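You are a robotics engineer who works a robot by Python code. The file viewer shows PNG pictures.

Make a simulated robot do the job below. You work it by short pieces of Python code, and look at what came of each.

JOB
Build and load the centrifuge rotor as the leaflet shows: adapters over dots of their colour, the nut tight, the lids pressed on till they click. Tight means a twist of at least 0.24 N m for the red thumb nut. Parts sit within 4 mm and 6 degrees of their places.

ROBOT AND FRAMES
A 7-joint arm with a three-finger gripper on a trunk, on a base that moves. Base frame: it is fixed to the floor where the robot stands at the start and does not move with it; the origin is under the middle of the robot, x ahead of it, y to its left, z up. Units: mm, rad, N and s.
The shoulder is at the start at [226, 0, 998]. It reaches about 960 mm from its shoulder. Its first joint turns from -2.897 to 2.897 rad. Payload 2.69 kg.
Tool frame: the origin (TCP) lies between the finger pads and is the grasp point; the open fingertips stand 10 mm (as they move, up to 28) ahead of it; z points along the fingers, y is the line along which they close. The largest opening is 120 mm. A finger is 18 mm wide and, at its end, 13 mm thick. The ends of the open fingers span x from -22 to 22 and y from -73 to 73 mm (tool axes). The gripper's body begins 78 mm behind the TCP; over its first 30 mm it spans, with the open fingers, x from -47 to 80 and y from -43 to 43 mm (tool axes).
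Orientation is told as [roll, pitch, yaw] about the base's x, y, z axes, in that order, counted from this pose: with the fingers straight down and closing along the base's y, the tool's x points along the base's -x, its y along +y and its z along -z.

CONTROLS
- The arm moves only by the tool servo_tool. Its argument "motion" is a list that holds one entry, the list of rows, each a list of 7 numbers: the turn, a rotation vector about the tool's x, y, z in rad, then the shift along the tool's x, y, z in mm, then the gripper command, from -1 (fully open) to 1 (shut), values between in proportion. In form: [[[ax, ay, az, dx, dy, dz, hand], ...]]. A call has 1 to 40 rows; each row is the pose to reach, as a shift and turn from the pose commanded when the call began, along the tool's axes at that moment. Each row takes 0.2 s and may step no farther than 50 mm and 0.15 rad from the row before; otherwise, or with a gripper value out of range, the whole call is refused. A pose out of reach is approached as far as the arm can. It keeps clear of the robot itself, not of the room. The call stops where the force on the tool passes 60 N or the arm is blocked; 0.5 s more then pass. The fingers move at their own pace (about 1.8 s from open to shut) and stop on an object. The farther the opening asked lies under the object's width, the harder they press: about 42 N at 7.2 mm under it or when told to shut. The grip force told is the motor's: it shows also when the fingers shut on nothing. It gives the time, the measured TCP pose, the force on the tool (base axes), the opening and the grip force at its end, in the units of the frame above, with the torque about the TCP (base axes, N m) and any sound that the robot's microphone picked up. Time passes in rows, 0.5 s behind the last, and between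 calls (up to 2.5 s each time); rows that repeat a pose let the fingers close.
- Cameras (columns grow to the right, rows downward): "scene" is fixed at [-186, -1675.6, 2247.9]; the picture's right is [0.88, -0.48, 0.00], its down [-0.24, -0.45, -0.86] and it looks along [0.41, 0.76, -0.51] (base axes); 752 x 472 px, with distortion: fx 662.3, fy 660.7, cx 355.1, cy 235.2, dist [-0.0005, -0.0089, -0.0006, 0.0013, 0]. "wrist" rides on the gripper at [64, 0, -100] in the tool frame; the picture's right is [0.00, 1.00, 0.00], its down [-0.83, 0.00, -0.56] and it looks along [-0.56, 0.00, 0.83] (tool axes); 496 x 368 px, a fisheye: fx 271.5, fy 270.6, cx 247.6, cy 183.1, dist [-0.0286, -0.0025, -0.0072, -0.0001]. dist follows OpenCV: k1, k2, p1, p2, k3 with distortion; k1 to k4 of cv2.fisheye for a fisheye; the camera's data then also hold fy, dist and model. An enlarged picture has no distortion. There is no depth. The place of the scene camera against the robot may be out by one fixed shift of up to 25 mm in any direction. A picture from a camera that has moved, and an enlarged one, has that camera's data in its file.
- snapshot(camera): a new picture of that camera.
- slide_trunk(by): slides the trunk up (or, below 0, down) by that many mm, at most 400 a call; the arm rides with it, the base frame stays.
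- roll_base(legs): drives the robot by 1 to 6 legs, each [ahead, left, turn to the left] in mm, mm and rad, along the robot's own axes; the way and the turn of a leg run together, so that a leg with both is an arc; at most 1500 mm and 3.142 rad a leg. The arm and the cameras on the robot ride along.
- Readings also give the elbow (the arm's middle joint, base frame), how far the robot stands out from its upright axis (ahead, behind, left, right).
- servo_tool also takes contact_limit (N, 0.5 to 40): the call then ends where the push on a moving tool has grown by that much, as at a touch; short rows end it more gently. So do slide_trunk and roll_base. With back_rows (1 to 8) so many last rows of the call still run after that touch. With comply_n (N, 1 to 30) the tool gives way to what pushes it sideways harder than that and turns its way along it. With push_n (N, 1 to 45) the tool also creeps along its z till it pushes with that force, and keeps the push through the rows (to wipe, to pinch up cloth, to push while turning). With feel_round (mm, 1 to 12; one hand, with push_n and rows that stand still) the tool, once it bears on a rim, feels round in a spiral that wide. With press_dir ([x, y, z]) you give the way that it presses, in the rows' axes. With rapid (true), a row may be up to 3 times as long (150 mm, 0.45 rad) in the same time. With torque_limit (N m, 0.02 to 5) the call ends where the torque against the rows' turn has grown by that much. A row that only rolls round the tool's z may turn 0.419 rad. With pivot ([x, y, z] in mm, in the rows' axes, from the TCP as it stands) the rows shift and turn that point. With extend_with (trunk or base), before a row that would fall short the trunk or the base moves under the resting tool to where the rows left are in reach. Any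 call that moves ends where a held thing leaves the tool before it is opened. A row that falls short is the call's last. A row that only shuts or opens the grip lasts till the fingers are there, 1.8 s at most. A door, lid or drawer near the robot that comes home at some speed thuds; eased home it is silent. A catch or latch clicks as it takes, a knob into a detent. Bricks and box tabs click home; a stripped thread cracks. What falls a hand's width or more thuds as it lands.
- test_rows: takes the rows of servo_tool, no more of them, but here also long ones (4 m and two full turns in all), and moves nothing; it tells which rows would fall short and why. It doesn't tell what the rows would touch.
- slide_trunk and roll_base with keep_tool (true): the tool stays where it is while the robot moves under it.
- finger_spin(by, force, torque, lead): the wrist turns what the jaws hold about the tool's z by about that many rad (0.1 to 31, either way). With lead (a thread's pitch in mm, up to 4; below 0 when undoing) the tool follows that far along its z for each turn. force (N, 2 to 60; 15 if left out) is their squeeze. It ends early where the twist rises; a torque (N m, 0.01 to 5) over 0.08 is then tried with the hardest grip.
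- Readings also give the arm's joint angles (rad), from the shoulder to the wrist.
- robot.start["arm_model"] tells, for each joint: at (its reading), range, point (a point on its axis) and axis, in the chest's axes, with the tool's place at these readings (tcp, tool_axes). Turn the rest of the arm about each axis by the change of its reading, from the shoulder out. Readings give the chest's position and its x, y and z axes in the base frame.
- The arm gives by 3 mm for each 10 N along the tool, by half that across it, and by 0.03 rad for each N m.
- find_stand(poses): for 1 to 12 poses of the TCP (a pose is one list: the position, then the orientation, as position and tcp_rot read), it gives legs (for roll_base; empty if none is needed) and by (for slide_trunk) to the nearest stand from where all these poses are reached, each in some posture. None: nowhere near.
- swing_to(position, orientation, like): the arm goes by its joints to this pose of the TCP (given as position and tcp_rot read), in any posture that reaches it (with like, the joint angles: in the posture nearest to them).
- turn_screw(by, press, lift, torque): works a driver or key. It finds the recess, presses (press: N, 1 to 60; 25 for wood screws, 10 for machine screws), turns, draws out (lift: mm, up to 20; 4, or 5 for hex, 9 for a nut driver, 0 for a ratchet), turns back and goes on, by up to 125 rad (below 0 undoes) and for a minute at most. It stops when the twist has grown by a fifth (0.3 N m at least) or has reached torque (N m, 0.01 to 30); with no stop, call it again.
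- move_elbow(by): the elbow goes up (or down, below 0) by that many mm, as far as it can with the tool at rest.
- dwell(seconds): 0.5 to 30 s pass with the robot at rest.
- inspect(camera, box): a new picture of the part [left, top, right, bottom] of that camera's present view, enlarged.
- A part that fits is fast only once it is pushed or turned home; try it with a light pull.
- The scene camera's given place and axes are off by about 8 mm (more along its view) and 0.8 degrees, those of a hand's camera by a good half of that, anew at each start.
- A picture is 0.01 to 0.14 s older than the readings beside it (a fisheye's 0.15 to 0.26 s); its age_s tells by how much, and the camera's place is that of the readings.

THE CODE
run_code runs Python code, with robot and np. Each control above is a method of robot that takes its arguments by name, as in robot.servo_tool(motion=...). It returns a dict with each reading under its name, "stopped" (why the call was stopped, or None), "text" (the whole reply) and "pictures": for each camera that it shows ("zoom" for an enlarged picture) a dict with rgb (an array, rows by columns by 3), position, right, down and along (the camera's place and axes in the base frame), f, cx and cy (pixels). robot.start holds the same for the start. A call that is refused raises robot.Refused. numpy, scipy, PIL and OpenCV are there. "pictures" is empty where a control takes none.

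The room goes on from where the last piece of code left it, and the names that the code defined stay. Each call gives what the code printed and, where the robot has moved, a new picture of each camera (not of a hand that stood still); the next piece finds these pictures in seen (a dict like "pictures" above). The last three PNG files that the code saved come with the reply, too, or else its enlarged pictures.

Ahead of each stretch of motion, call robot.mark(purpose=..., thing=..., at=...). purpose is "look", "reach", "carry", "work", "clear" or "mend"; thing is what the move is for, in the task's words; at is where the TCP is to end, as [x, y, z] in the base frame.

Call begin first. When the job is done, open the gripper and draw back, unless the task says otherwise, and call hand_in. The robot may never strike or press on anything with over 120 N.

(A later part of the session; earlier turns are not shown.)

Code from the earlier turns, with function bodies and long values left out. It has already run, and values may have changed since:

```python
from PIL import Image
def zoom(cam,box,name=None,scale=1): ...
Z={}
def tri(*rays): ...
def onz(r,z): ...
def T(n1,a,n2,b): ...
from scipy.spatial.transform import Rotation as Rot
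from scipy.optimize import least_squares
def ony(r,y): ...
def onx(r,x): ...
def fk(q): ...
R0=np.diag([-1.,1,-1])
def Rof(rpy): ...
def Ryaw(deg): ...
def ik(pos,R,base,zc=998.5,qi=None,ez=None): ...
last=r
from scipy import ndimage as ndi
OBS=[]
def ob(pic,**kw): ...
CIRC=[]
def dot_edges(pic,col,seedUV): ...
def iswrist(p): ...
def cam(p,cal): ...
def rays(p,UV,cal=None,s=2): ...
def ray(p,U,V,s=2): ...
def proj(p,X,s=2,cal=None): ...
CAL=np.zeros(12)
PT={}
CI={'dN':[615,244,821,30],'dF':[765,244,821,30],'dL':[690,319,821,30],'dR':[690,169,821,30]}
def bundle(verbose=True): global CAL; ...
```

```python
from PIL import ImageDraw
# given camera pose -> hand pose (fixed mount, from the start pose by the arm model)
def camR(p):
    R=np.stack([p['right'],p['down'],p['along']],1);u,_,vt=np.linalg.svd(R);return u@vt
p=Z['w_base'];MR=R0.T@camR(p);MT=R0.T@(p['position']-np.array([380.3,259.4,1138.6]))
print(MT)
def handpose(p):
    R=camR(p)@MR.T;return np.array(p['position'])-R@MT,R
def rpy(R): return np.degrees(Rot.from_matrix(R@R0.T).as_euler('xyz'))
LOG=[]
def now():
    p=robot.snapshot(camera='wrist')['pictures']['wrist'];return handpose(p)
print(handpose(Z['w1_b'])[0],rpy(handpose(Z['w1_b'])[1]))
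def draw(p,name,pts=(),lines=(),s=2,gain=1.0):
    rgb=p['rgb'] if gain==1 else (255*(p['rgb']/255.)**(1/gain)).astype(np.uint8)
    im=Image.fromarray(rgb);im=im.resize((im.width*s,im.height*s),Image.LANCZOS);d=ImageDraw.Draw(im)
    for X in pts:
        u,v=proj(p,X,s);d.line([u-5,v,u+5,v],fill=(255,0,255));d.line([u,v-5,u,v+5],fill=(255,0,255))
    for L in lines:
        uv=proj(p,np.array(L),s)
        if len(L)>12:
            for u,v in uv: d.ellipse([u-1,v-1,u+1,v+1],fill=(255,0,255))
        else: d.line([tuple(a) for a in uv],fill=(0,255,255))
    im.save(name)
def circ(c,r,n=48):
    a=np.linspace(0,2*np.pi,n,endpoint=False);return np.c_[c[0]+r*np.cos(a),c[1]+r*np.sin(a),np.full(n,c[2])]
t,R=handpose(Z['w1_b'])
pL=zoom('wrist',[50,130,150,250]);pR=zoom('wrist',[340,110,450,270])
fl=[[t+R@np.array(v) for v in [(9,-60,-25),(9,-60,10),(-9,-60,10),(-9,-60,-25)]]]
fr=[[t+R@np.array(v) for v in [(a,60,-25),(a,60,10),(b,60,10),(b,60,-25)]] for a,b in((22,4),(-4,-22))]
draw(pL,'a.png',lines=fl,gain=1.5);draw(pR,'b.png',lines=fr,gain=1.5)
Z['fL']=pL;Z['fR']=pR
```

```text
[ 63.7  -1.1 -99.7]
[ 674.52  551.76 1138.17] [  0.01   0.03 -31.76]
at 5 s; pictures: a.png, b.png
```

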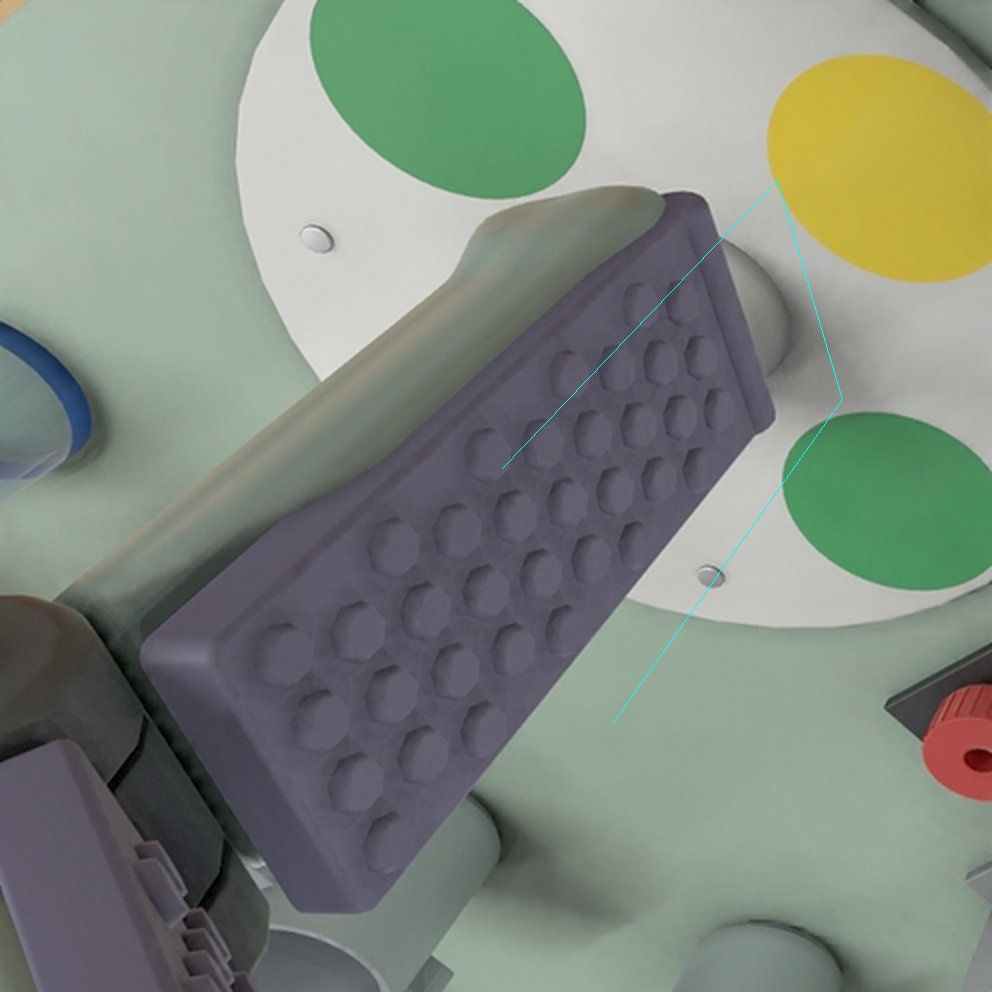

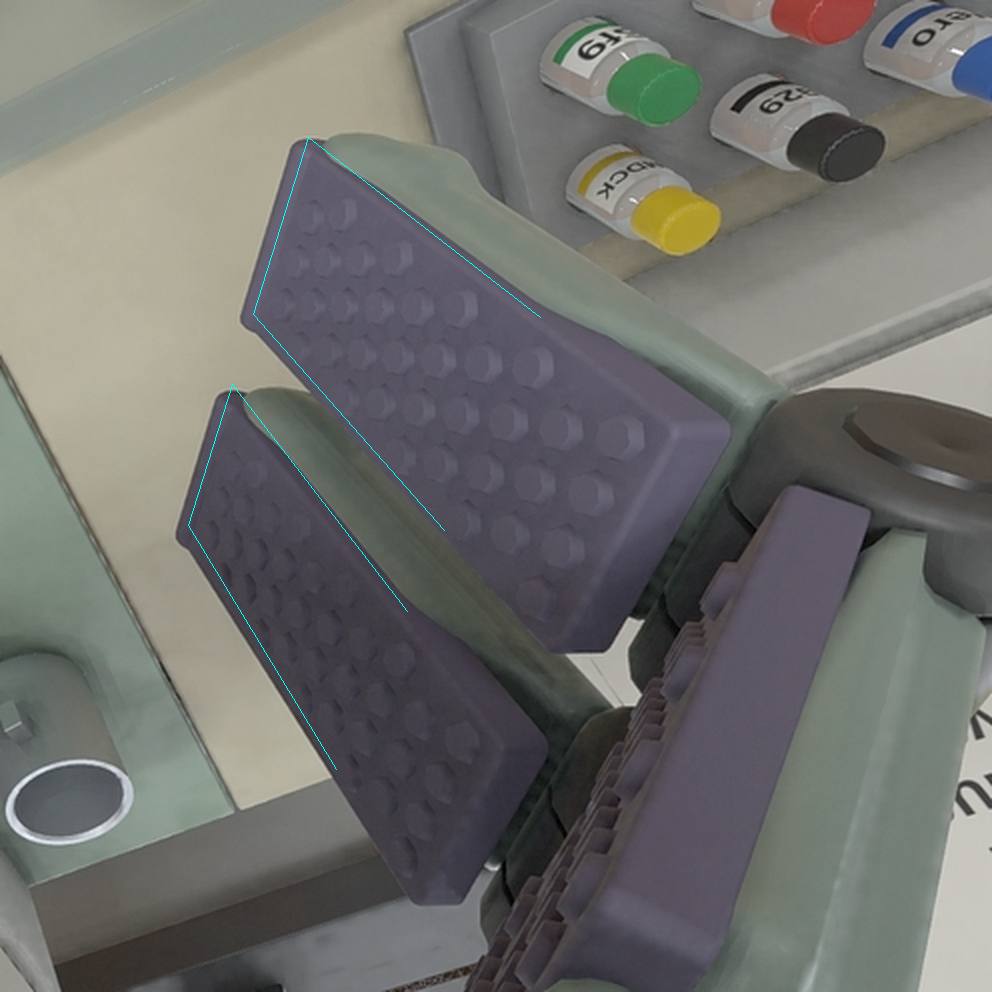

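```python
KNOWN=[]
t,R=handpose(Z['fL'])
for pic,uv,v in [('fL',(707,193),(9,-60,10)),('fL',(777,425),(-9,-60,10)),('fR',(294,139),(22,60,10)),('fR',(240,324),(4,60,10)),('fR',(220,393),(-4,60,10)),('fR',(176,540),(-22,60,10))]:
    KNOWN.append((pic,uv,t+R@np.array(v),0.7))
def bundle(verbose=True):
    global CAL
    names=sorted({o[1] for o in OBS if sum(1 for q in OBS if q[1]==o[1])>1});cn=sorted({c[1] for c in CIRC})
    for n in names:
        if n not in PT: PT[n]=tri(*[ray(Z[o[0]],o[2],o[3]) for o in OBS if o[1]==n])[0]
    x0=np.r_[CAL,np.ravel([PT[n] for n in names]),np.ravel([CI[n] for n in cn])]
    oo=[o for o in OBS if o[1] in names]
    def f(x,det=False):
        cal=x[:12];X=x[12:12+3*len(names)].reshape(-1,3);C=x[12+3*len(names):].reshape(-1,4)
        r=[cal[:3]/3,cal[3:6]/0.006,cal[6:9]/15,cal[9:12]/0.012];info=[]
        for pic in sorted({o[0] for o in oo}):
            l=[o for o in oo if o[0]==pic]
            o_,d=rays(Z[pic],[[o[2],o[3]] for o in l],cal)
            e=np.cross(X[[names.index(o[1]) for o in l]]-o_,d)
            r.append(e.ravel()/0.3);info+= [(pic,o[1],round(float(np.linalg.norm(ee)),2)) for o,ee in zip(l,e)]
        for pic,n,pts in CIRC:
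            c=C[cn.index(n)];o_,d=rays(Z[pic],pts,cal)
            Q=o_+d*((c[2]-o_[2])/d[:,2])[:,None]
            e=np.hypot(Q[:,0]-c[0],Q[:,1]-c[1])-c[3]
            r.append(e/0.5);info.append((pic,n,round(float(np.sqrt(np.mean(e**2))),2)))
        for pic,uv,Xk,sg in KNOWN:
            o_,d=rays(Z[pic],uv,cal);e=np.cross(Xk-o_,d[0]);r.append(e/sg);info.append((pic,'known',round(float(np.linalg.norm(e)),2)))
        zs=[C[cn.index(n)][2] for n in('dN','dF','dL','dR')];r.append((np.array(zs)-np.mean(zs))/0.05)
        return info if det else np.concatenate(r)
    s=least_squares(f,x0,x_scale='jac',loss='soft_l1')
    x=s.x;CAL=x[:12].copy()
    for i,n in enumerate(names):PT[n]=x[12+3*i:15+3*i]
    for i,n in enumerate(cn):CI[n]=x[12+3*len(names)+4*i:16+3*len(names)+4*i]
    sd=np.sqrt(np.diag(np.linalg.inv(s.jac.T@s.jac)))
    if verbose:
        print('wrist',CAL[:3],CAL[3:6]*1000,'sd',sd[:3],sd[3:6]*1000);print('scene',CAL[6:9],CAL[9:]*1000)
        for n in names:print(n,PT[n],sd[12+3*names.index(n):15+3*names.index(n)])
        for n in cn:print(n,CI[n])
        print([i for i in f(x,True) if i[2]>0.35])
bundle()
```

```text
wrist [3.51 0.92 4.86] [2.42 1.26 4.93] sd [0.4  0.32 0.7 ] [1.   0.81 0.7 ]
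scene [ -2.34   9.44 -20.09] [ 7.3  -0.05 -1.9 ]
h1 [656.08 455.82 862.73] [0.48 0.45 0.75]
h2 [656.32 486.55 862.72] [0.51 0.46 0.77]
h3 [686.7  485.99 863.4 ] [0.49 0.47 0.77]
h4 [686.72 455.5  863.18] [0.5  0.44 0.76]
k1 [634.78 434.02 839.77] [0.52 0.46 0.76]
k2 [634.06 507.94 839.83] [0.63 0.51 0.81]
k3 [707.99 507.76 840.18] [0.51 0.47 0.78]
k4 [708.75 433.74 840.09] [0.51 0.56 0.82]
lb1 [989.18  42.03 893.03] [0.41 0.43 0.98]
lb2 [987.9  461.56 893.15] [0.55 0.43 0.87]
nut [841.17 213.5  843.16] [0.37 0.36 0.83]
pr1 [824.7  307.52 824.  ] [0.39 0.38 0.81]
pr2 [857.42 188.88 824.42] [0.51 0.4  0.88]
rA [620.19 182.55 826.81] [0.43 0.42 0.8 ]
rB [620.21 314.7  826.95] [0.45 0.44 0.75]
rC [752.27 182.25 827.  ] [0.39 0.38 0.82]
rD [752.25 314.63 826.8 ] [0.39 0.41 0.77]
rack [896.78 342.08 824.32] [0.61 0.49 0.96]
tip [686.75 248.58 936.79] [0.48 0.39 0.79]
wpin [840.96 283.35 830.84] [0.41 0.38 0.83]
dF [762.49 248.39 826.52  31.89]
dL [686.28 324.47 826.49  31.91]
dN [610.31 248.43 826.51  31.84]
dR [686.38 172.3  826.51  31.96]
[('s1_yoke', 'tip', 0.37), ('s1_yoke', 'k1', 0.36), ('s1_yoke', 'k2', 0.39), ('s_back', 'lb2', 0.64), ('s_base', 'wpin', 0.7), ('s_right', 'lb1', 0.42), ('w1_yoke', 'k1', 0.37), ('w1_yoke', 'k2', 0.49), ('w1_yoke', 'k4', 0.58), ('w_base', 'rB', 0.36), ('w_base', 'rD', 0.59), ('w_base', 'rack', 0.48), ('w_mid', 'lb1', 0.38), ('w_right', 'lb2', 0.59), ('w_yoke', 'k4', 0.4), ('fL', 'known', 0.38)]
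at 5 s; pictures: none, as the robot has not moved
```

```python
from scipy.spatial.transform import Slerp
HAND=[-1.0]
def hw(w): return float(np.clip(1-w/60.,-1,1))
def plan(t0,Rc,wps,v=40,blend=35,acc=14,w=0.13):
    """wps: list of (pos,R or None,hand or None); smooth rows"""
    Ps=[np.array(t0,float)];Rs=[Rc];Hs=[HAND[0]]
    for p,R,h in wps:
        Ps.append(np.array(p,float));Rs.append(Rs[-1] if R is None else R);Hs.append(Hs[-1] if h is None else h)
    n=len(Ps)-1;N=200;u=np.linspace(0,n,n*N+1)
    pos=np.stack([np.interp(u,range(n+1),[p[k] for p in Ps]) for k in range(3)],1)
    for i in range(1,n):
        la=np.linalg.norm(Ps[i]-Ps[i-1]);lb=np.linalg.norm(Ps[i+1]-Ps[i])
        if min(la,lb)<1e-6: continue
        b=min(blend,la*.5,lb*.5);ia=int(N*b/la);ib=int(N*b/lb)
        if ia<1 or ib<1: continue
        A=pos[i*N-ia].copy();B=pos[i*N+ib].copy()
        s=np.r_[np.linspace(0,.5,ia+1)[:-1],np.linspace(.5,1,ib+1)][:,None]
        pos[i*N-ia:i*N+ib+1]=(1-s)**2*A+2*s*(1-s)*Ps[i]+s*s*B
    rot=Slerp(range(n+1),Rot.from_matrix(Rs))(u);hand=np.interp(u,range(n+1),Hs)
    dp=np.linalg.norm(np.diff(pos,axis=0),axis=1);dr=(rot[:-1].inv()*rot[1:]).magnitude()
    ds=np.maximum(np.maximum(dp,dr*v/w),1e-6);S=np.r_[0,np.cumsum(ds)];L=S[-1]
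    ramp=max(1,int(np.ceil(v/acc)));k=1
    while True:
        st=np.array([min(v,v*(i+1)/ramp,v*(k-i)/(ramp+1)) for i in range(k)])
        if st.sum()>=L: break
        k+=1
    ss=np.cumsum(st)*L/st.sum();uu=np.clip(np.interp(ss,S,u),0,n)
    pp=np.stack([np.interp(uu,u,pos[:,k]) for k in range(3)],1);rr=Slerp(range(n+1),Rot.from_matrix(Rs))(uu);hh=np.interp(uu,range(n+1),Hs)
    return [list(map(float,np.r_[Rot.from_matrix(Rc.T@r.as_matrix()).as_rotvec(),Rc.T@(p-t0),h])) for p,r,h in zip(pp,rr,hh)]
def report(r):
    global last,cur,curR
    last=r;cur,curR=now()
    LOG.append((r['position'],r['tcp_rot'],cur,rpy(curR)))
    extra=[l for l in r['text'].split('\n') if l.split(':')[0] not in('t','position','tcp_rot','force','torque','width','grip_force','joint angles','elbow','trunk travel left (down, up)','robot x, y, heading','stands out','chest position','chest axes')]
    print('t',r['t'],'pose',cur,rpy(curR),'read',r['position'],'F',r['force'],'M',r['torque'],'w',r['width'],'g',r['grip_force'],'\n   q',r['joint angles'],'elb',r['elbow'],'trunk',r['trunk travel left (down, up)'],'STOP' if r['stopped'] else '',r['stopped'] or '',extra or '')
    return r
def go(wps,v=40,blend=35,acc=14,test=True,dry=False,**kw):
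    t0,Rc=now();rows=plan(t0,Rc,wps,v,blend,acc)
    if test or dry:
        tr=robot.test_rows(motion=[rows[:40]])
        if dry: print(len(rows),tr['text']);return
        if 'short' in tr['text'] and not tr['text'].lower().startswith(('no row','all')): print('TEST:',tr['text']);return None
    assert len(rows)<=40,len(rows)
    r=robot.servo_tool(motion=[rows],**kw);HAND[0]=rows[-1][6]
    return report(r)
go([((671.4,470.9,925),Ryaw(0),hw(48))],dry=True)
```

```text
9 every row is in reach
at 5 s; pictures: scene, wrist
```

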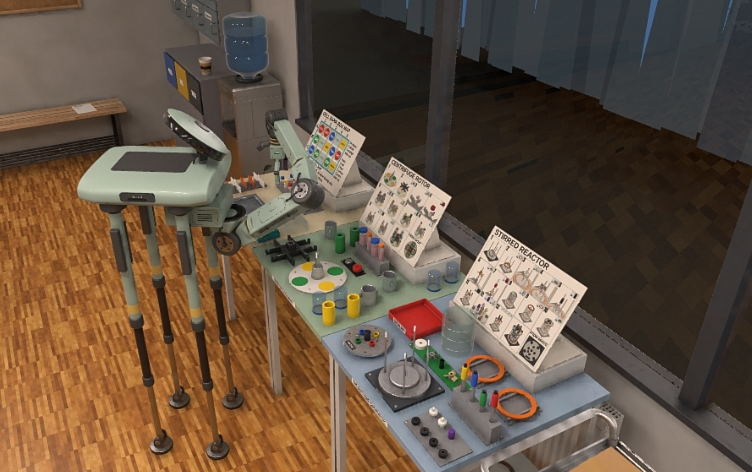

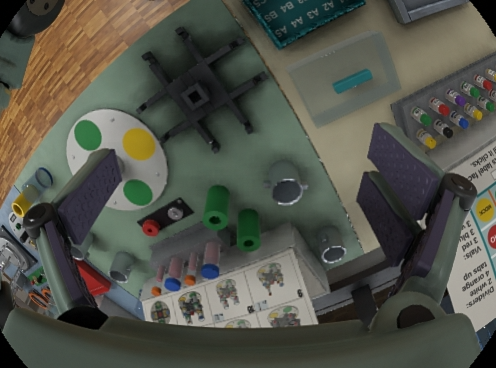

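```python
def go(wps,v=40,blend=35,acc=14,test=True,dry=False,**kw):
    t0,Rc=now();rows=plan(t0,Rc,wps,v,blend,acc)
    assert len(rows)<=40,len(rows)
    if test or dry:
        tr=robot.test_rows(motion=[rows])
        if dry: print(len(rows),tr['text']);return
        if 'every row is in reach' not in tr['text']: raise Exception('TEST: '+tr['text'])
    r=robot.servo_tool(motion=[rows],**kw);HAND[0]=rows[-1][6]
    return report(r)
robot.mark(purpose='reach',thing='rotor yoke',at=[671,471,872])
go([((671.4,470.9,915),Ryaw(0),hw(48))])
Z['w2_yoke']=zoom('wrist',[130,40,370,280],'a.png',2)
Z['s2']=zoom('scene',[250,200,340,275],'b.png',2)
Z['w2_plate']=zoom('wrist',[0,90,150,240],'c.png',2)
```

```text
t 7.3 pose [669.54 470.48 914.77] [-0.02  0.21 -0.26] read [668.7, 471.7, 915.2] F [0.4, 0.4, 0.1] M [0.01, -0.03, 0.01] w 48.2 g 0.0 
   q [0.497, 1.751, -1.091, 2.449, -1.079, 1.723, -1.658] elb [606.2, 125.1, 1080.1] trunk [-575.0, 38.0]   ["joints allow a turn about the tool's z of: [4.887, -1.396]"]
at 7 s; pictures: scene, wrist, a.png, b.png, c.png
```

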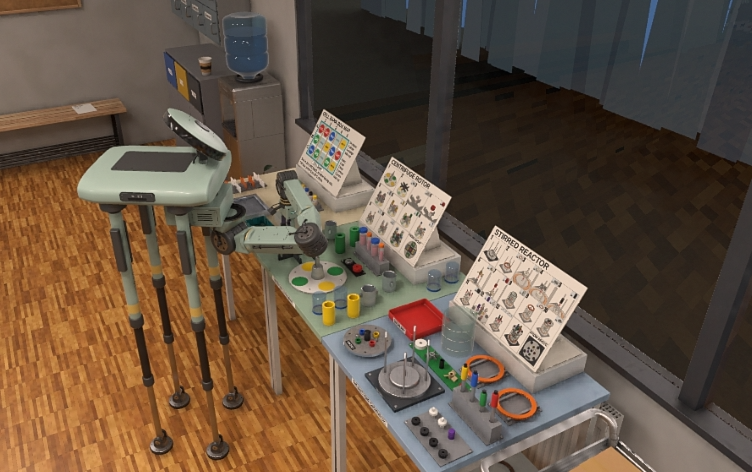

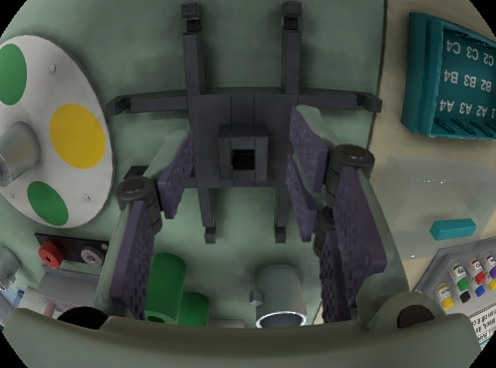

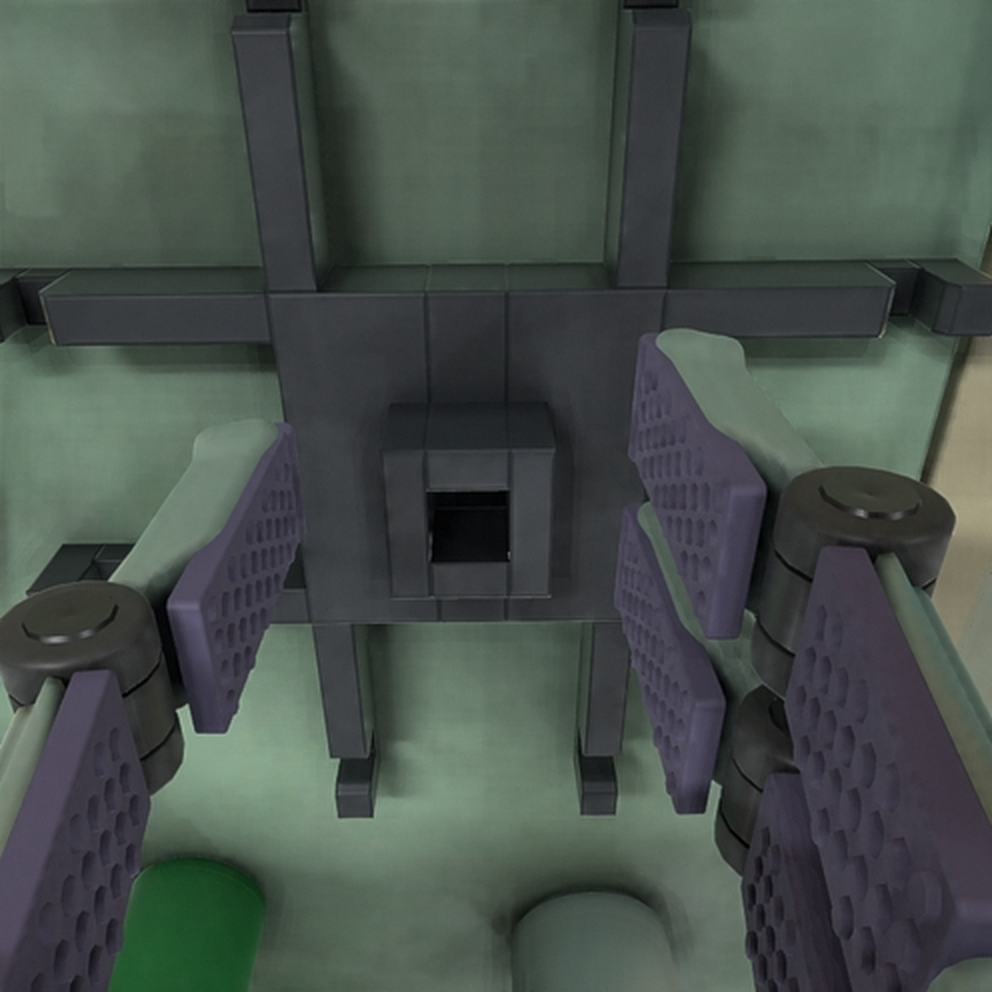

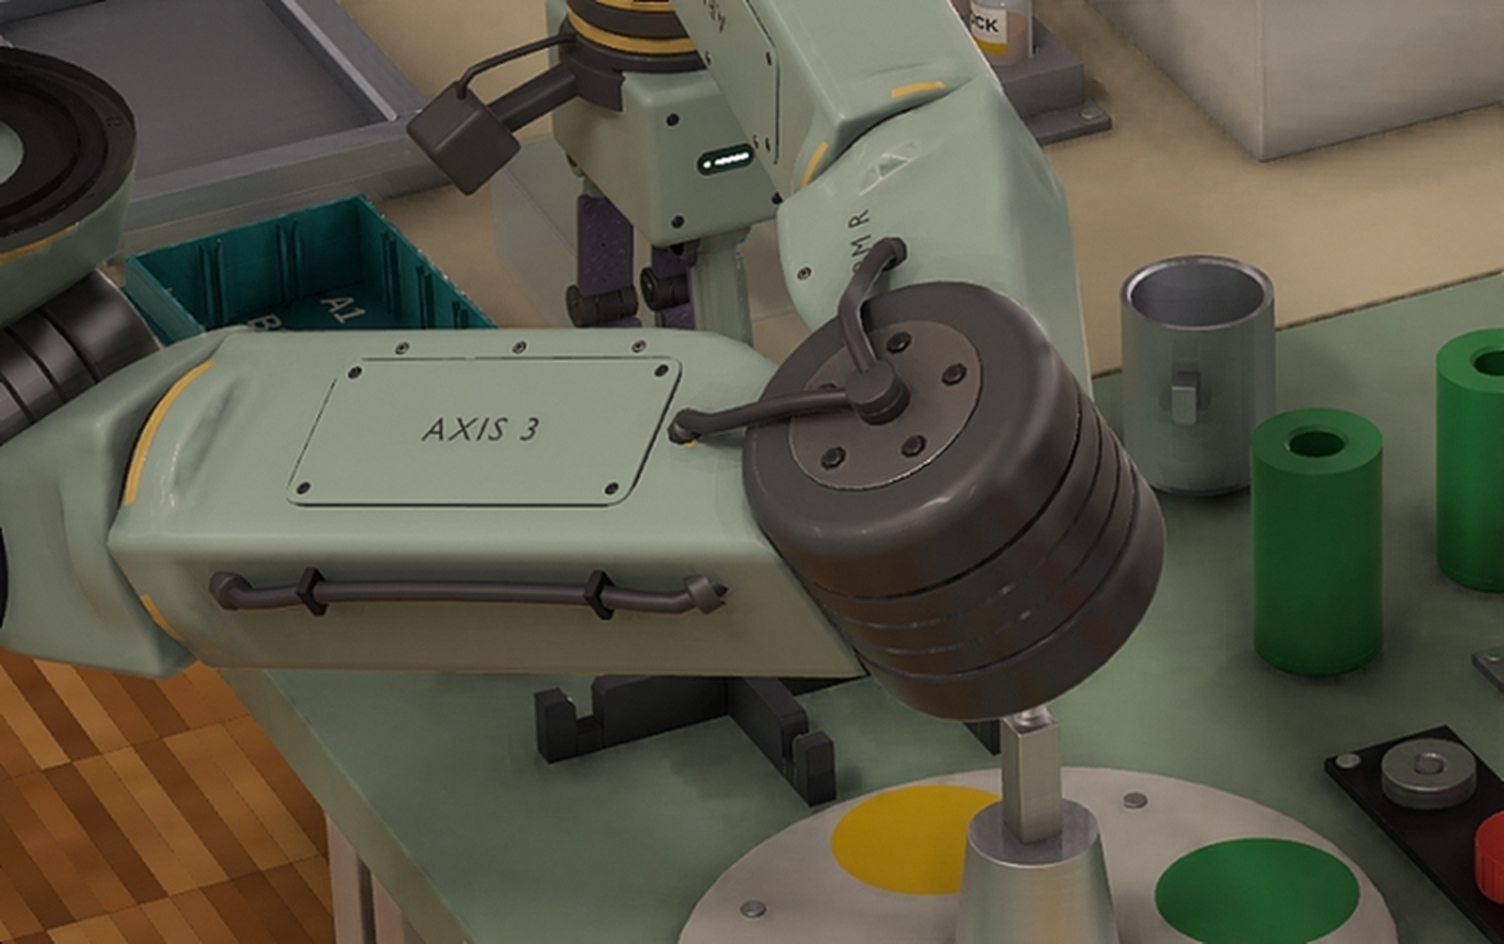

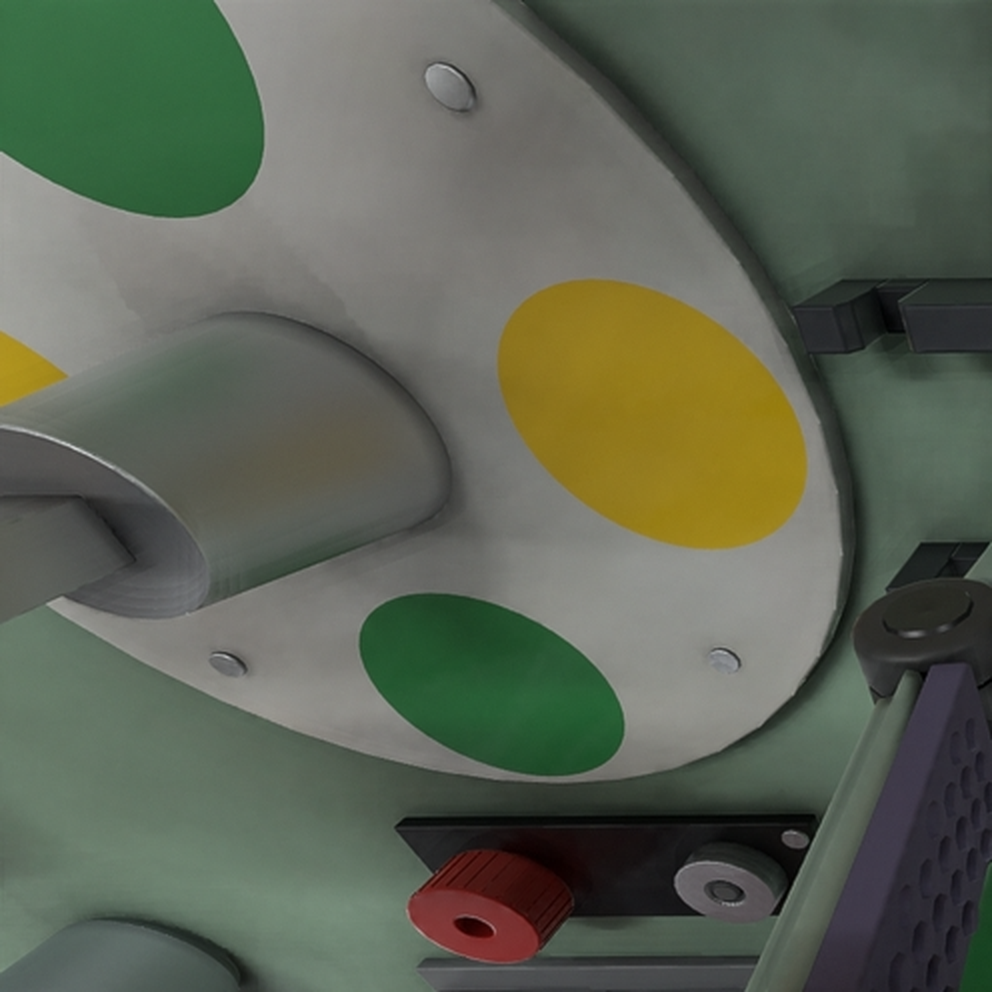

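```python
ob('w2_yoke',h1=(383,449),h2=(555,448),h3=(550,596),h4=(393,597),k1=(268,294),k2=(665,290),o1=(427,491),o2=(510,490),o3=(510,561),o4=(431,562))
ob('w2_plate',rB=(449,86),rC=(226,663),rD=(723,659),nut=(476,926),wpin=(723,891),pr1=(794,838))
ob('w1_yoke',o1=(470,618),o2=(518,586),o3=(556,640),o4=(508,670))
ob('s1_yoke',o1=(665,324),o2=(637,292),o3=(704,273),o4=(733,305))
for n,c,s in [('dL','y',(652,414)),('dF','g',(492,684))]: CIRC.append(('w2_plate',n,dot_edges('w2_plate',c,s)))
bundle()
print(handpose(Z['w2_yoke'])[0])
t,R=handpose(Z['w2_yoke'])
for nm,uv,y in [('L tip near',(290,424),-24.1),('R tip near',(641,335),24.1),('R tip far',(615,600),24.1)]:
    o,d=ray(Z['w2_yoke'],*uv);o=R.T@(o-t);d=R.T@d;print(nm,ony((o,d),y))
print('shaft',T('w_base',(465,685),'s_base',(612,289)),T('w_base',(526,683),'s_base',(586,264)),T('w_base',(467,725),'s_base',(659,279)))
print('shaft base',T('w_base',(469,558),'s_base',(614,424)),T('w_base',(527,558),'w2_plate',(80,497)))
```

```text
wrist [3.74 1.61 4.63] [ 8.4  -0.66  3.71] sd [0.31 0.3  0.63] [0.45 0.42 0.65]
scene [ -1.82   4.6  -22.48] [ 4.36 -0.48  1.3 ]
h1 [654.72 455.48 860.72] [0.4  0.32 0.73]
h2 [654.9  486.07 860.65] [0.4  0.35 0.72]
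h3 [685.44 485.69 861.13] [0.39 0.33 0.73]
h4 [685.58 455.29 860.87] [0.44 0.33 0.74]
k1 [633.43 433.57 837.77] [0.43 0.33 0.72]
k2 [632.67 507.5  837.84] [0.42 0.51 0.8 ]
k3 [706.64 507.59 837.51] [0.41 0.36 0.75]
k4 [707.26 433.26 837.76] [0.41 0.44 0.78]
lb1 [988.15  41.34 889.87] [0.39 0.4  0.9 ]
lb2 [987.48 461.4  889.15] [0.55 0.32 0.81]
nut [839.78 212.75 840.47] [0.28 0.27 0.78]
o1 [662.4  463.01 861.47] [0.43 0.34 0.76]
o2 [662.61 477.8  861.13] [0.44 0.35 0.76]
o3 [677.73 477.92 861.35] [0.4  0.35 0.77]
o4 [677.52 463.15 861.61] [0.42 0.35 0.78]
pr1 [823.24 306.77 821.18] [0.32 0.28 0.77]
pr2 [855.85 188.11 821.7 ] [0.45 0.33 0.85]
rA [618.2  181.7  825.55] [0.31 0.36 0.76]
rB [618.24 313.86 825.52] [0.3  0.33 0.7 ]
rC [750.46 181.42 824.9 ] [0.28 0.31 0.76]
rD [750.55 313.82 824.51] [0.3  0.31 0.74]
rack [895.45 341.43 821.23] [0.58 0.4  1.02]
tip [685.5  248.1  934.99] [0.42 0.36 0.77]
wpin [839.56 282.53 828.06] [0.34 0.3  0.8 ]
dF [760.66 247.63 824.35  31.84]
dL [684.33 323.75 824.68  31.87]
dN [608.4  247.61 825.06  31.84]
dR [684.65 171.49 824.71  31.9 ]
[('s1_yoke', 'rD', 0.42), ('s1_yoke', 'tip', 0.41), ('s1_yoke', 'k2', 0.46), ('s_back', 'lb2', 0.39), ('s_base', 'wpin', 0.72), ('s_base', 'rack', 0.41), ('s_right', 'lb1', 0.48), ('w1_b', 'lb2', 0.76), ('w1_g', 'lb1', 0.48), ('w1_plate', 'rD', 0.42), ('w1_yoke', 'h4', 0.63), ('w1_yoke', 'k1', 0.96), ('w1_yoke', 'k4', 0.51), ('w1_yoke', 'o1', 0.42), ('w1_yoke', 'o2', 0.41), ('w2_plate', 'rD', 0.89), ('w2_plate', 'nut', 0.4), ('w2_plate', 'wpin', 0.95), ('w2_plate', 'pr1', 0.91), ('w2_yoke', 'h1', 18.97), ('w2_yoke', 'h2', 18.76), ('w2_yoke', 'h3', 17.34), ('w2_yoke', 'h4', 17.49), ('w2_yoke', 'k1', 20.34), ('w2_yoke', 'k2', 20.67), ('w2_yoke', 'o1', 18.72), ('w2_yoke', 'o2', 18.55), ('w2_yoke', 'o3', 17.46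), ('w2_yoke', 'o4', 17.66), ('w_base', 'rD', 0.49), ('w_base', 'rack', 0.84), ('w_yoke', 'h1', 0.41), ('w_yoke', 'k4', 0.42), ('w2_plate', 'dF', 0.45), ('fL', 'known', 0.5)]
[669.54 470.48 914.77]
L tip near [ 10.87 -24.1   23.78]
R tip near [22.22 24.1  27.33]
R tip far [-21.02  24.1   28.08]
shaft (array([679.37, 241.36, 910.88]), [0.12649877993187272, 0.12649877993180622]) (array([678.95, 255.04, 910.61]), [0.07179776483493286, 0.07179776483485698]) (array([692.25, 241.38, 910.41]), [0.42451707771868674, 0.4245170777188057])
shaft base (array([678.28, 240.94, 872.39]), [0.30913456788798754, 0.30913456788790533]) (array([678.17, 254.77, 872.13]), [0.03748494602959441, 0.03748494602944832])
at 7 s; pictures: none, as the robot has not moved
```

```python
yk=[PT[n] for n in('h1','h2','h3','h4','k1','k2','k3','k4')]
draw(Z['w2_yoke'],'a.png',pts=yk,gain=1.5)
Z['s2_yoke']=zoom('scene',[258,228,330,275])
im=(0.5*Z['s2_yoke']['rgb']+0.5*Z['s1_yoke']['rgb']).astype(np.uint8)
Image.fromarray(im).resize((1504,944),Image.LANCZOS).save('b.png')
for k in('w2_yoke','w2_plate'):print({kk:v for kk,v in Z[k].items() if kk!='rgb'})
print([onz(ray(Z['w2_yoke'],*uv),861) for uv in[(383,449),(555,448),(550,596),(393,597)]])
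p=zoom('wrist',[130,40,370,280]);print({kk:v for kk,v in p.items() if kk!='rgb'});draw(p,'c.png',pts=yk,gain=1.5)
```

```text
{'position': array([ 606.2,  469.7, 1014.7]), 'right': array([-0.,  1., -0.]), 'down': array([0.83, 0.  , 0.55]), 'along': array([ 0.55, -0.  , -0.83]), 'f': 459.2, 'cx': 241.9, 'cy': 302.8, 'age_s': 0.229}
{'position': array([ 606.2,  469.7, 1014.7]), 'right': array([-0.,  1., -0.]), 'down': array([0.83, 0.  , 0.55]), 'along': array([ 0.55, -0.  , -0.83]), 'f': 439.0, 'cx': 661.6, 'cy': 300.7, 'age_s': 0.229}
[array([675.24, 455.53, 861.  ]), array([675.17, 485.84, 861.  ]), array([706.07, 486.06, 861.  ]), array([706.18, 455.51, 861.  ])]
{'position': array([ 606.2,  469.7, 1014.7]), 'right': array([-0.,  1., -0.]), 'down': array([0.83, 0.  , 0.55]), 'along': array([ 0.55, -0.  , -0.83]), 'f': 459.2, 'cx': 241.9, 'cy': 302.8, 'age_s': 0.229}
at 7 s; pictures: a.png, b.png, c.png
```

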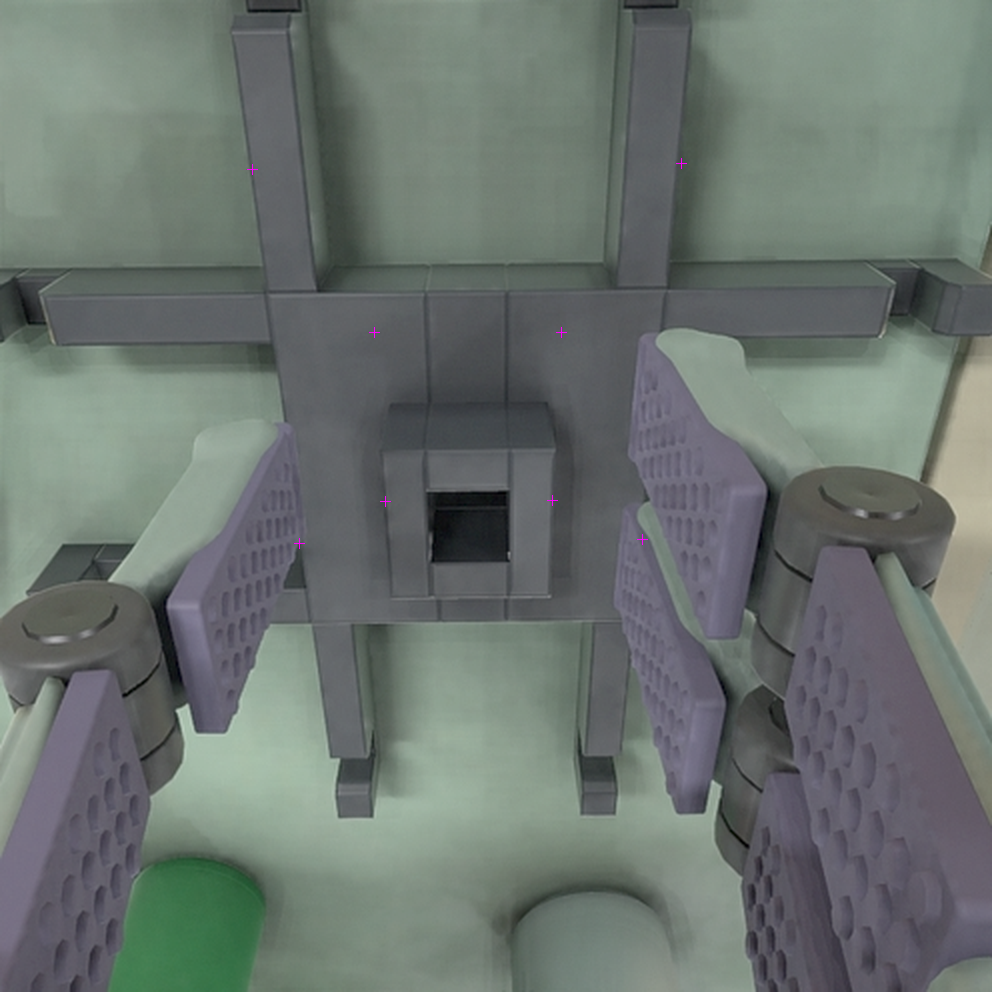

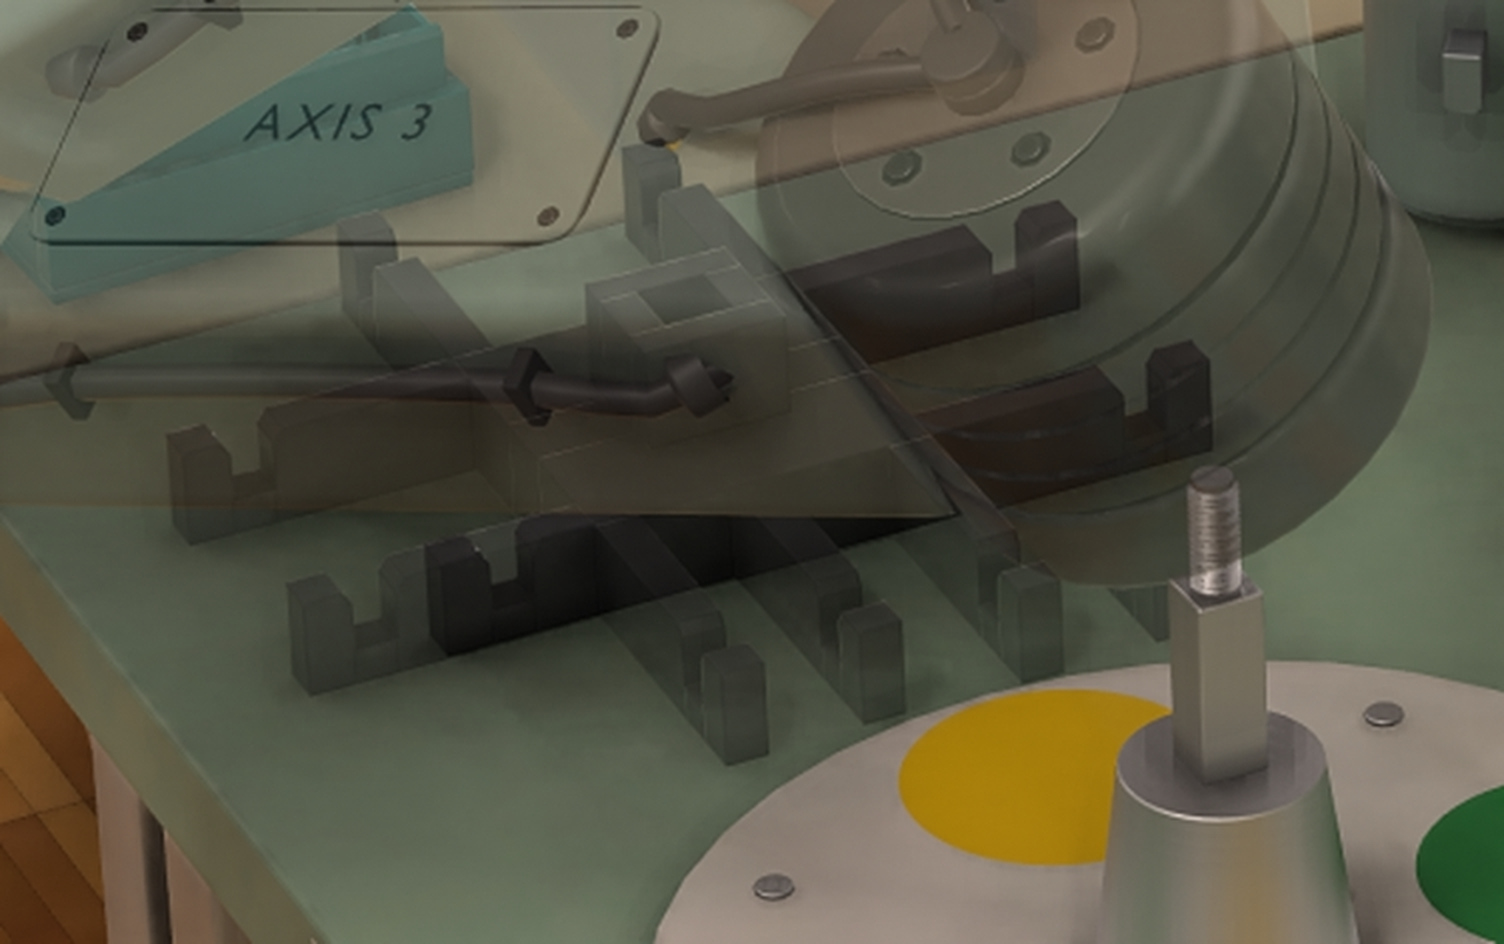

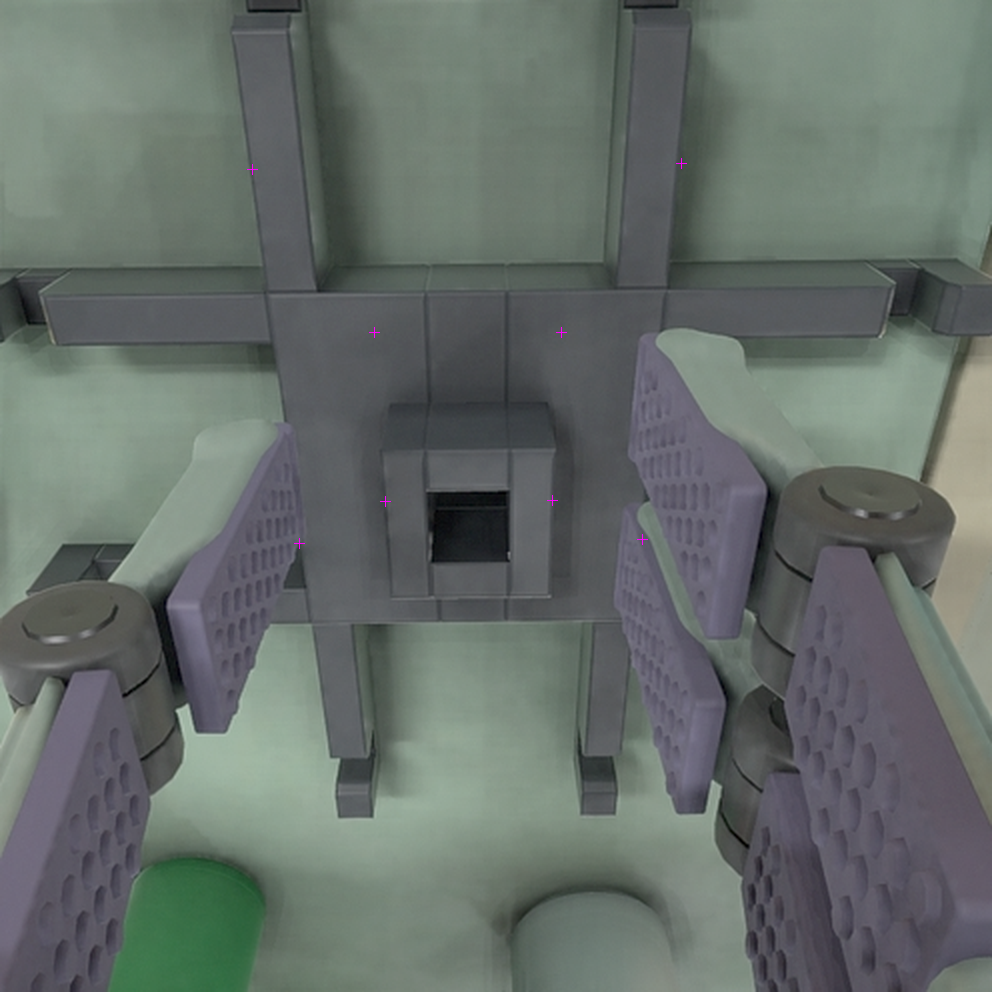

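```python
OBS[:]=[o for o in OBS if o[0]!='w2_yoke']
bundle()
for z in (861,862,863):
    H=np.array([onz(ray(Z['w2_yoke'],*uv),z) for uv in[(383,449),(555,448),(550,596),(393,597)]]);print(z,H.mean(0),np.linalg.norm(H-np.roll(H,1,0),axis=1))
O=np.array([onz(ray(Z['w2_yoke'],*uv),862) for uv in[(427,491),(510,490),(510,561),(431,562)]]);print(O,O.mean(0))
print([onz(ray(Z['w2_yoke'],*uv),839) for uv in[(48,296),(268,294),(665,290),(890,285),(329,757),(368,757),(586,756),(622,756),(233,31),(690,27)]])
```

```text
wrist [3.66 1.81 4.97] [ 9.   -0.92  3.63] sd [0.35 0.3  0.65] [0.45 0.48 0.65]
scene [ -0.96   2.59 -22.09] [ 3.47 -0.82  0.7 ]
h1 [654.51 455.1  860.32] [0.38 0.35 0.74]
h2 [654.8  485.95 860.13] [0.4  0.35 0.75]
h3 [685.3  485.42 860.63] [0.4  0.35 0.75]
h4 [685.27 454.82 860.55] [0.41 0.33 0.74]
k1 [633.09 433.26 837.48] [0.45 0.36 0.76]
k2 [632.39 507.57 837.19] [0.44 0.4  0.78]
k3 [706.62 507.33 837.07] [0.43 0.36 0.77]
k4 [707.2  433.01 837.37] [0.43 0.44 0.8 ]
lb1 [988.09  41.24 889.57] [0.38 0.38 0.9 ]
lb2 [987.25 461.18 888.74] [0.55 0.31 0.84]
nut [839.77 212.61 840.19] [0.28 0.27 0.79]
o1 [662.11 462.6  860.91] [0.39 0.37 0.76]
o2 [662.34 477.49 860.54] [0.4  0.37 0.77]
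o3 [677.55 477.63 860.73] [0.41 0.37 0.77]
o4 [677.27 462.68 861.04] [0.39 0.37 0.77]
pr1 [823.19 306.56 820.86] [0.32 0.27 0.79]
pr2 [855.8  187.93 821.45] [0.46 0.34 0.88]
rA [618.22 181.5  825.33] [0.32 0.36 0.77]
rB [618.29 313.62 825.19] [0.3  0.33 0.72]
rC [750.5  181.25 824.66] [0.27 0.3  0.78]
rD [750.51 313.6  824.2 ] [0.3  0.31 0.76]
rack [895.28 341.16 820.94] [0.58 0.4  1.04]
tip [685.49 247.92 934.74] [0.42 0.36 0.79]
wpin [839.52 282.33 827.76] [0.34 0.3  0.82]
dF [760.7  247.41 824.09  31.81]
dL [684.41 323.53 824.41  31.88]
dN [608.41 247.36 824.78  31.82]
dR [684.68 171.33 824.45  31.88]
[('s1_yoke', 'rD', 0.39), ('s1_yoke', 'tip', 0.41), ('s1_yoke', 'k1', 0.39), ('s_back', 'lb2', 0.38), ('s_base', 'wpin', 0.7), ('s_base', 'rack', 0.42), ('w1_b', 'lb2', 0.93), ('w1_g', 'lb1', 0.42), ('w1_plate', 'rD', 0.42), ('w1_yoke', 'k1', 0.63), ('w1_yoke', 'k4', 0.58), ('w2_plate', 'rD', 0.61), ('w2_plate', 'wpin', 0.71), ('w2_plate', 'pr1', 0.65), ('w_base', 'rD', 0.51), ('w_base', 'wpin', 0.37), ('w_base', 'rack', 0.88), ('w_yoke', 'k4', 0.36), ('w2_plate', 'dF', 0.36), ('fL', 'known', 0.57)]
861 [690.8  470.62 861.  ] [30.88 30.27 30.85 30.51]
862 [690.27 470.64 862.  ] [30.68 30.07 30.64 30.3 ]
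863 [689.74 470.65 863.  ] [30.47 29.86 30.44 30.1 ]
[[683.11 462.94 862.  ]
 [682.96 477.85 862.  ]
 [697.71 478.03 862.  ]
 [697.86 463.14 862.  ]] [690.41 470.49 862.  ]
[array([654.49, 393.19, 839.  ]), array([654.28, 433.65, 839.  ]), array([653.83, 506.46, 839.  ]), array([653.09, 547.48, 839.  ]), array([767.84, 433.98, 839.  ]), array([767.88, 443.77, 839.  ]), array([767.77, 498.48, 839.  ]), array([767.81, 507.51, 839.  ]), array([613.36, 433.48, 839.  ]), array([613.07, 506.2 , 839.  ])]
at 7 s; pictures: none, as the robot has not moved
```

```python
PC={}
def key(p): return tuple(np.round(np.r_[p['position'],np.array(p['right'])*1000],1))
def cam(p,cal,pc=None):
    R=camR(p);o=np.array(p['position'],float)
    if iswrist(p):
        e=(PC if pc is None else pc).get(key(p))
        if e is not None:
            o=o+e[:3];R=Rot.from_rotvec(e[3:]).as_matrix()@R
        c=cal[:6]
    else: c=cal[6:12]
    return o+R@c[:3], R@Rot.from_rotvec(c[3:6]).as_matrix()
def rays(p,UV,cal=None,s=2,pc=None):
    o,R=cam(p,CAL if cal is None else cal,pc)
    uv=(np.atleast_2d(UV).astype(float)+.5)/s-.5
    d=np.c_[(uv[:,0]-p['cx'])/p['f'],(uv[:,1]-p['cy'])/p['f'],np.ones(len(uv))]@R.T
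    return o,d/np.linalg.norm(d,axis=1)[:,None]
def bundle(verbose=True,sp=0.7,sr=0.0015):
    global CAL
    names=sorted({o[1] for o in OBS if sum(1 for q in OBS if q[1]==o[1])>1});cn=sorted({c[1] for c in CIRC})
    ks={}
    for pic in [o[0] for o in OBS]+[c[0] for c in CIRC]:
        if iswrist(Z[pic]): ks.setdefault(key(Z[pic]),pic)
    kl=list(ks)
    for n in names:
        if n not in PT: PT[n]=tri(*[ray(Z[o[0]],o[2],o[3]) for o in OBS if o[1]==n])[0]
    x0=np.r_[CAL,np.ravel([PT[n] for n in names]),np.ravel([CI[n] for n in cn]),np.ravel([PC.get(k,np.zeros(6)) for k in kl])]
    oo=[o for o in OBS if o[1] in names];a=12+3*len(names);b=a+4*len(cn)
    def f(x,det=False):
        cal=x[:12];X=x[12:a].reshape(-1,3);C=x[a:b].reshape(-1,4);E=x[b:].reshape(-1,6);pc=dict(zip(kl,E))
        r=[cal[:3]/3,cal[3:6]/0.006,cal[6:9]/15,cal[9:12]/0.012,E[:,:3].ravel()/sp,E[:,3:].ravel()/sr];info=[]
        for pic in sorted({o[0] for o in oo}):
            l=[o for o in oo if o[0]==pic]
            o_,d=rays(Z[pic],[[o[2],o[3]] for o in l],cal,pc=pc)
            e=np.cross(X[[names.index(o[1]) for o in l]]-o_,d)
            r.append(e.ravel()/0.3);info+= [(pic,o[1],round(float(np.linalg.norm(ee)),2)) for o,ee in zip(l,e)]
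        for pic,n,pts in CIRC:
            c=C[cn.index(n)];o_,d=rays(Z[pic],pts,cal,pc=pc)
            Q=o_+d*((c[2]-o_[2])/d[:,2])[:,None]
            e=np.hypot(Q[:,0]-c[0],Q[:,1]-c[1])-c[3]
            r.append(e/0.5);info.append((pic,n,round(float(np.sqrt(np.mean(e**2))),2)))
        for pic,uv,Xk,sg in KNOWN:
            o_,d=rays(Z[pic],uv,cal,pc={});e=np.cross(Xk-o_,d[0]);r.append(e/sg);info.append((pic,'known',round(float(np.linalg.norm(e)),2)))
        zs=[C[cn.index(n)][2] for n in('dN','dF','dL','dR')];r.append((np.array(zs)-np.mean(zs))/0.02)
        return info if det else np.concatenate(r)
    s=least_squares(f,x0,x_scale='jac',loss='soft_l1',f_scale=2)
    x=s.x;CAL=x[:12].copy()
    for i,n in enumerate(names):PT[n]=x[12+3*i:15+3*i]
    for i,n in enumerate(cn):CI[n]=x[a+4*i:a+4+4*i]
    for i,k in enumerate(kl):PC[k]=x[b+6*i:b+6*i+6]
    sd=np.sqrt(np.diag(np.linalg.inv(s.jac.T@s.jac)))
    if verbose:
        print('wrist',CAL[:3],CAL[3:6]*1000,'sd',sd[:3],sd[3:6]*1000);print('scene',CAL[6:9],CAL[9:]*1000)
        for k in kl: print('pose',ks[k],PC[k][:3],PC[k][3:]*1000)
        for n in names:
            if verbose>1 or n in('tip','nut','wpin'):print(n,PT[n],sd[12+3*names.index(n):15+3*names.index(n)])
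        for n in cn:print(n,CI[n])
        print([i for i in f(x,True) if i[2]>0.35])
bundle(2)
for z in (PT['h1'][2],):
    H=np.array([onz(ray(Z['w2_yoke'],*uv),z) for uv in[(383,449),(555,448),(550,596),(393,597)]]);print(z,H.mean(0),np.linalg.norm(H-np.roll(H,1,0),axis=1))
```

```text
wrist [3.39 0.82 4.87] [1.35 2.01 4.  ] sd [0.42 0.33 0.67] [1.3  1.65 1.94]
scene [  0.13   8.62 -26.02] [ 6.62 -0.64 -2.26]
pose w_base [-0.25 -0.16 -0.77] [-0.75  0.71 -1.25]
pose w1_plate [-0.41 -0.29 -0.31] [1.09 0.26 0.43]
pose w2_plate [0.75 0.52 1.34] [-0.01 -1.71  0.61]
h1 [656.14 455.46 861.58] [0.75 0.63 1.14]
h2 [656.34 486.23 861.55] [0.76 0.64 1.15]
h3 [686.8  485.7  862.22] [0.8  0.65 1.15]
h4 [686.86 455.17 861.99] [0.8  0.64 1.15]
k1 [634.83 433.62 838.57] [0.74 0.63 1.18]
k2 [634.05 507.71 838.56] [0.77 0.67 1.21]
k3 [708.14 507.54 838.92] [0.84 0.68 1.21]
k4 [708.97 433.35 838.91] [0.83 0.68 1.2 ]
lb1 [990.57  41.13 891.8 ] [1.63 1.42 1.18]
lb2 [988.96 461.56 891.79] [1.4  1.   1.15]
nut [842.08 212.97 841.81] [1.16 0.96 1.19]
o1 [663.7  462.92 862.23] [0.76 0.65 1.16]
o2 [663.89 477.77 861.93] [0.77 0.65 1.16]
o3 [679.07 477.91 862.18] [0.79 0.66 1.16]
o4 [678.83 463.01 862.43] [0.78 0.66 1.16]
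pr1 [825.35 307.04 822.6 ] [1.07 0.83 1.22]
pr2 [858.24 188.18 823.1 ] [1.26 1.04 1.26]
rA [620.55 181.83 825.49] [0.9  0.87 1.22]
rB [620.36 314.14 825.69] [0.75 0.69 1.19]
rC [752.91 181.56 825.62] [1.05 0.94 1.22]
rD [752.63 314.06 825.47] [0.92 0.75 1.2 ]
rack [897.49 341.65 822.96] [1.25 0.95 1.29]
tip [687.17 248.07 935.68] [0.94 0.78 1.06]
wpin [841.71 282.76 829.56] [1.12 0.88 1.21]
dF [763.08 247.81 825.19  31.92]
dL [686.61 324.   825.19  31.96]
dN [610.56 247.78 825.19  31.89]
dR [686.83 171.57 825.19  32.02]
[('s1_yoke', 'rD', 0.37), ('s1_yoke', 'k1', 0.37), ('s1_yoke', 'k2', 0.39), ('s_back', 'lb2', 0.58), ('s_base', 'wpin', 0.65), ('s_base', 'rack', 0.4), ('w1_plate', 'rD', 0.36), ('w1_yoke', 'k1', 0.41), ('w1_yoke', 'k2', 0.41), ('w1_yoke', 'k4', 0.46), ('w2_plate', 'rD', 0.39), ('w_base', 'rD', 0.5), ('w_base', 'rack', 0.44), ('w_right', 'lb2', 0.48), ('w_yoke', 'k4', 0.4), ('fL', 'known', 0.47)]
861.5770518752258 [692.68 471.41 861.58] [31.25 30.45 31.23 30.75]
at 7 s; pictures: none, as the robot has not moved
```

```python
def grip(h,n=2):
    r=robot.servo_tool(motion=[[[0,0,0,0,0,0,float(h)]]*n]);HAND[0]=float(h);return report(r)
robot.mark(purpose='reach',thing='rotor yoke',at=[691.5,471,868])
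go([((691.5,470.9,903),Ryaw(0),hw(44)),((691.5,470.9,868),None,None)],v=20,acc=8,blend=12)
Z['w3']=zoom('wrist',[150,90,340,280],'a.png',2)
```

```text
t 8.8 pose [690.58 472.16 869.88] [-0.13 -0.16  0.35] read [690.3, 471.5, 871.4] F [-0.7, 0.5, 6.0] M [0.15, 0.11, 0.05] w 44.4 g 0.0 
   q [0.485, 1.695, -1.243, 2.45, -1.241, 1.682, -1.698] elb [616.8, 122.0, 1056.3] trunk [-575.0, 38.0]   ["joints allow a turn about the tool's z of: [4.887, -1.396]"]
at 9 s; pictures: scene, wrist, a.png
```

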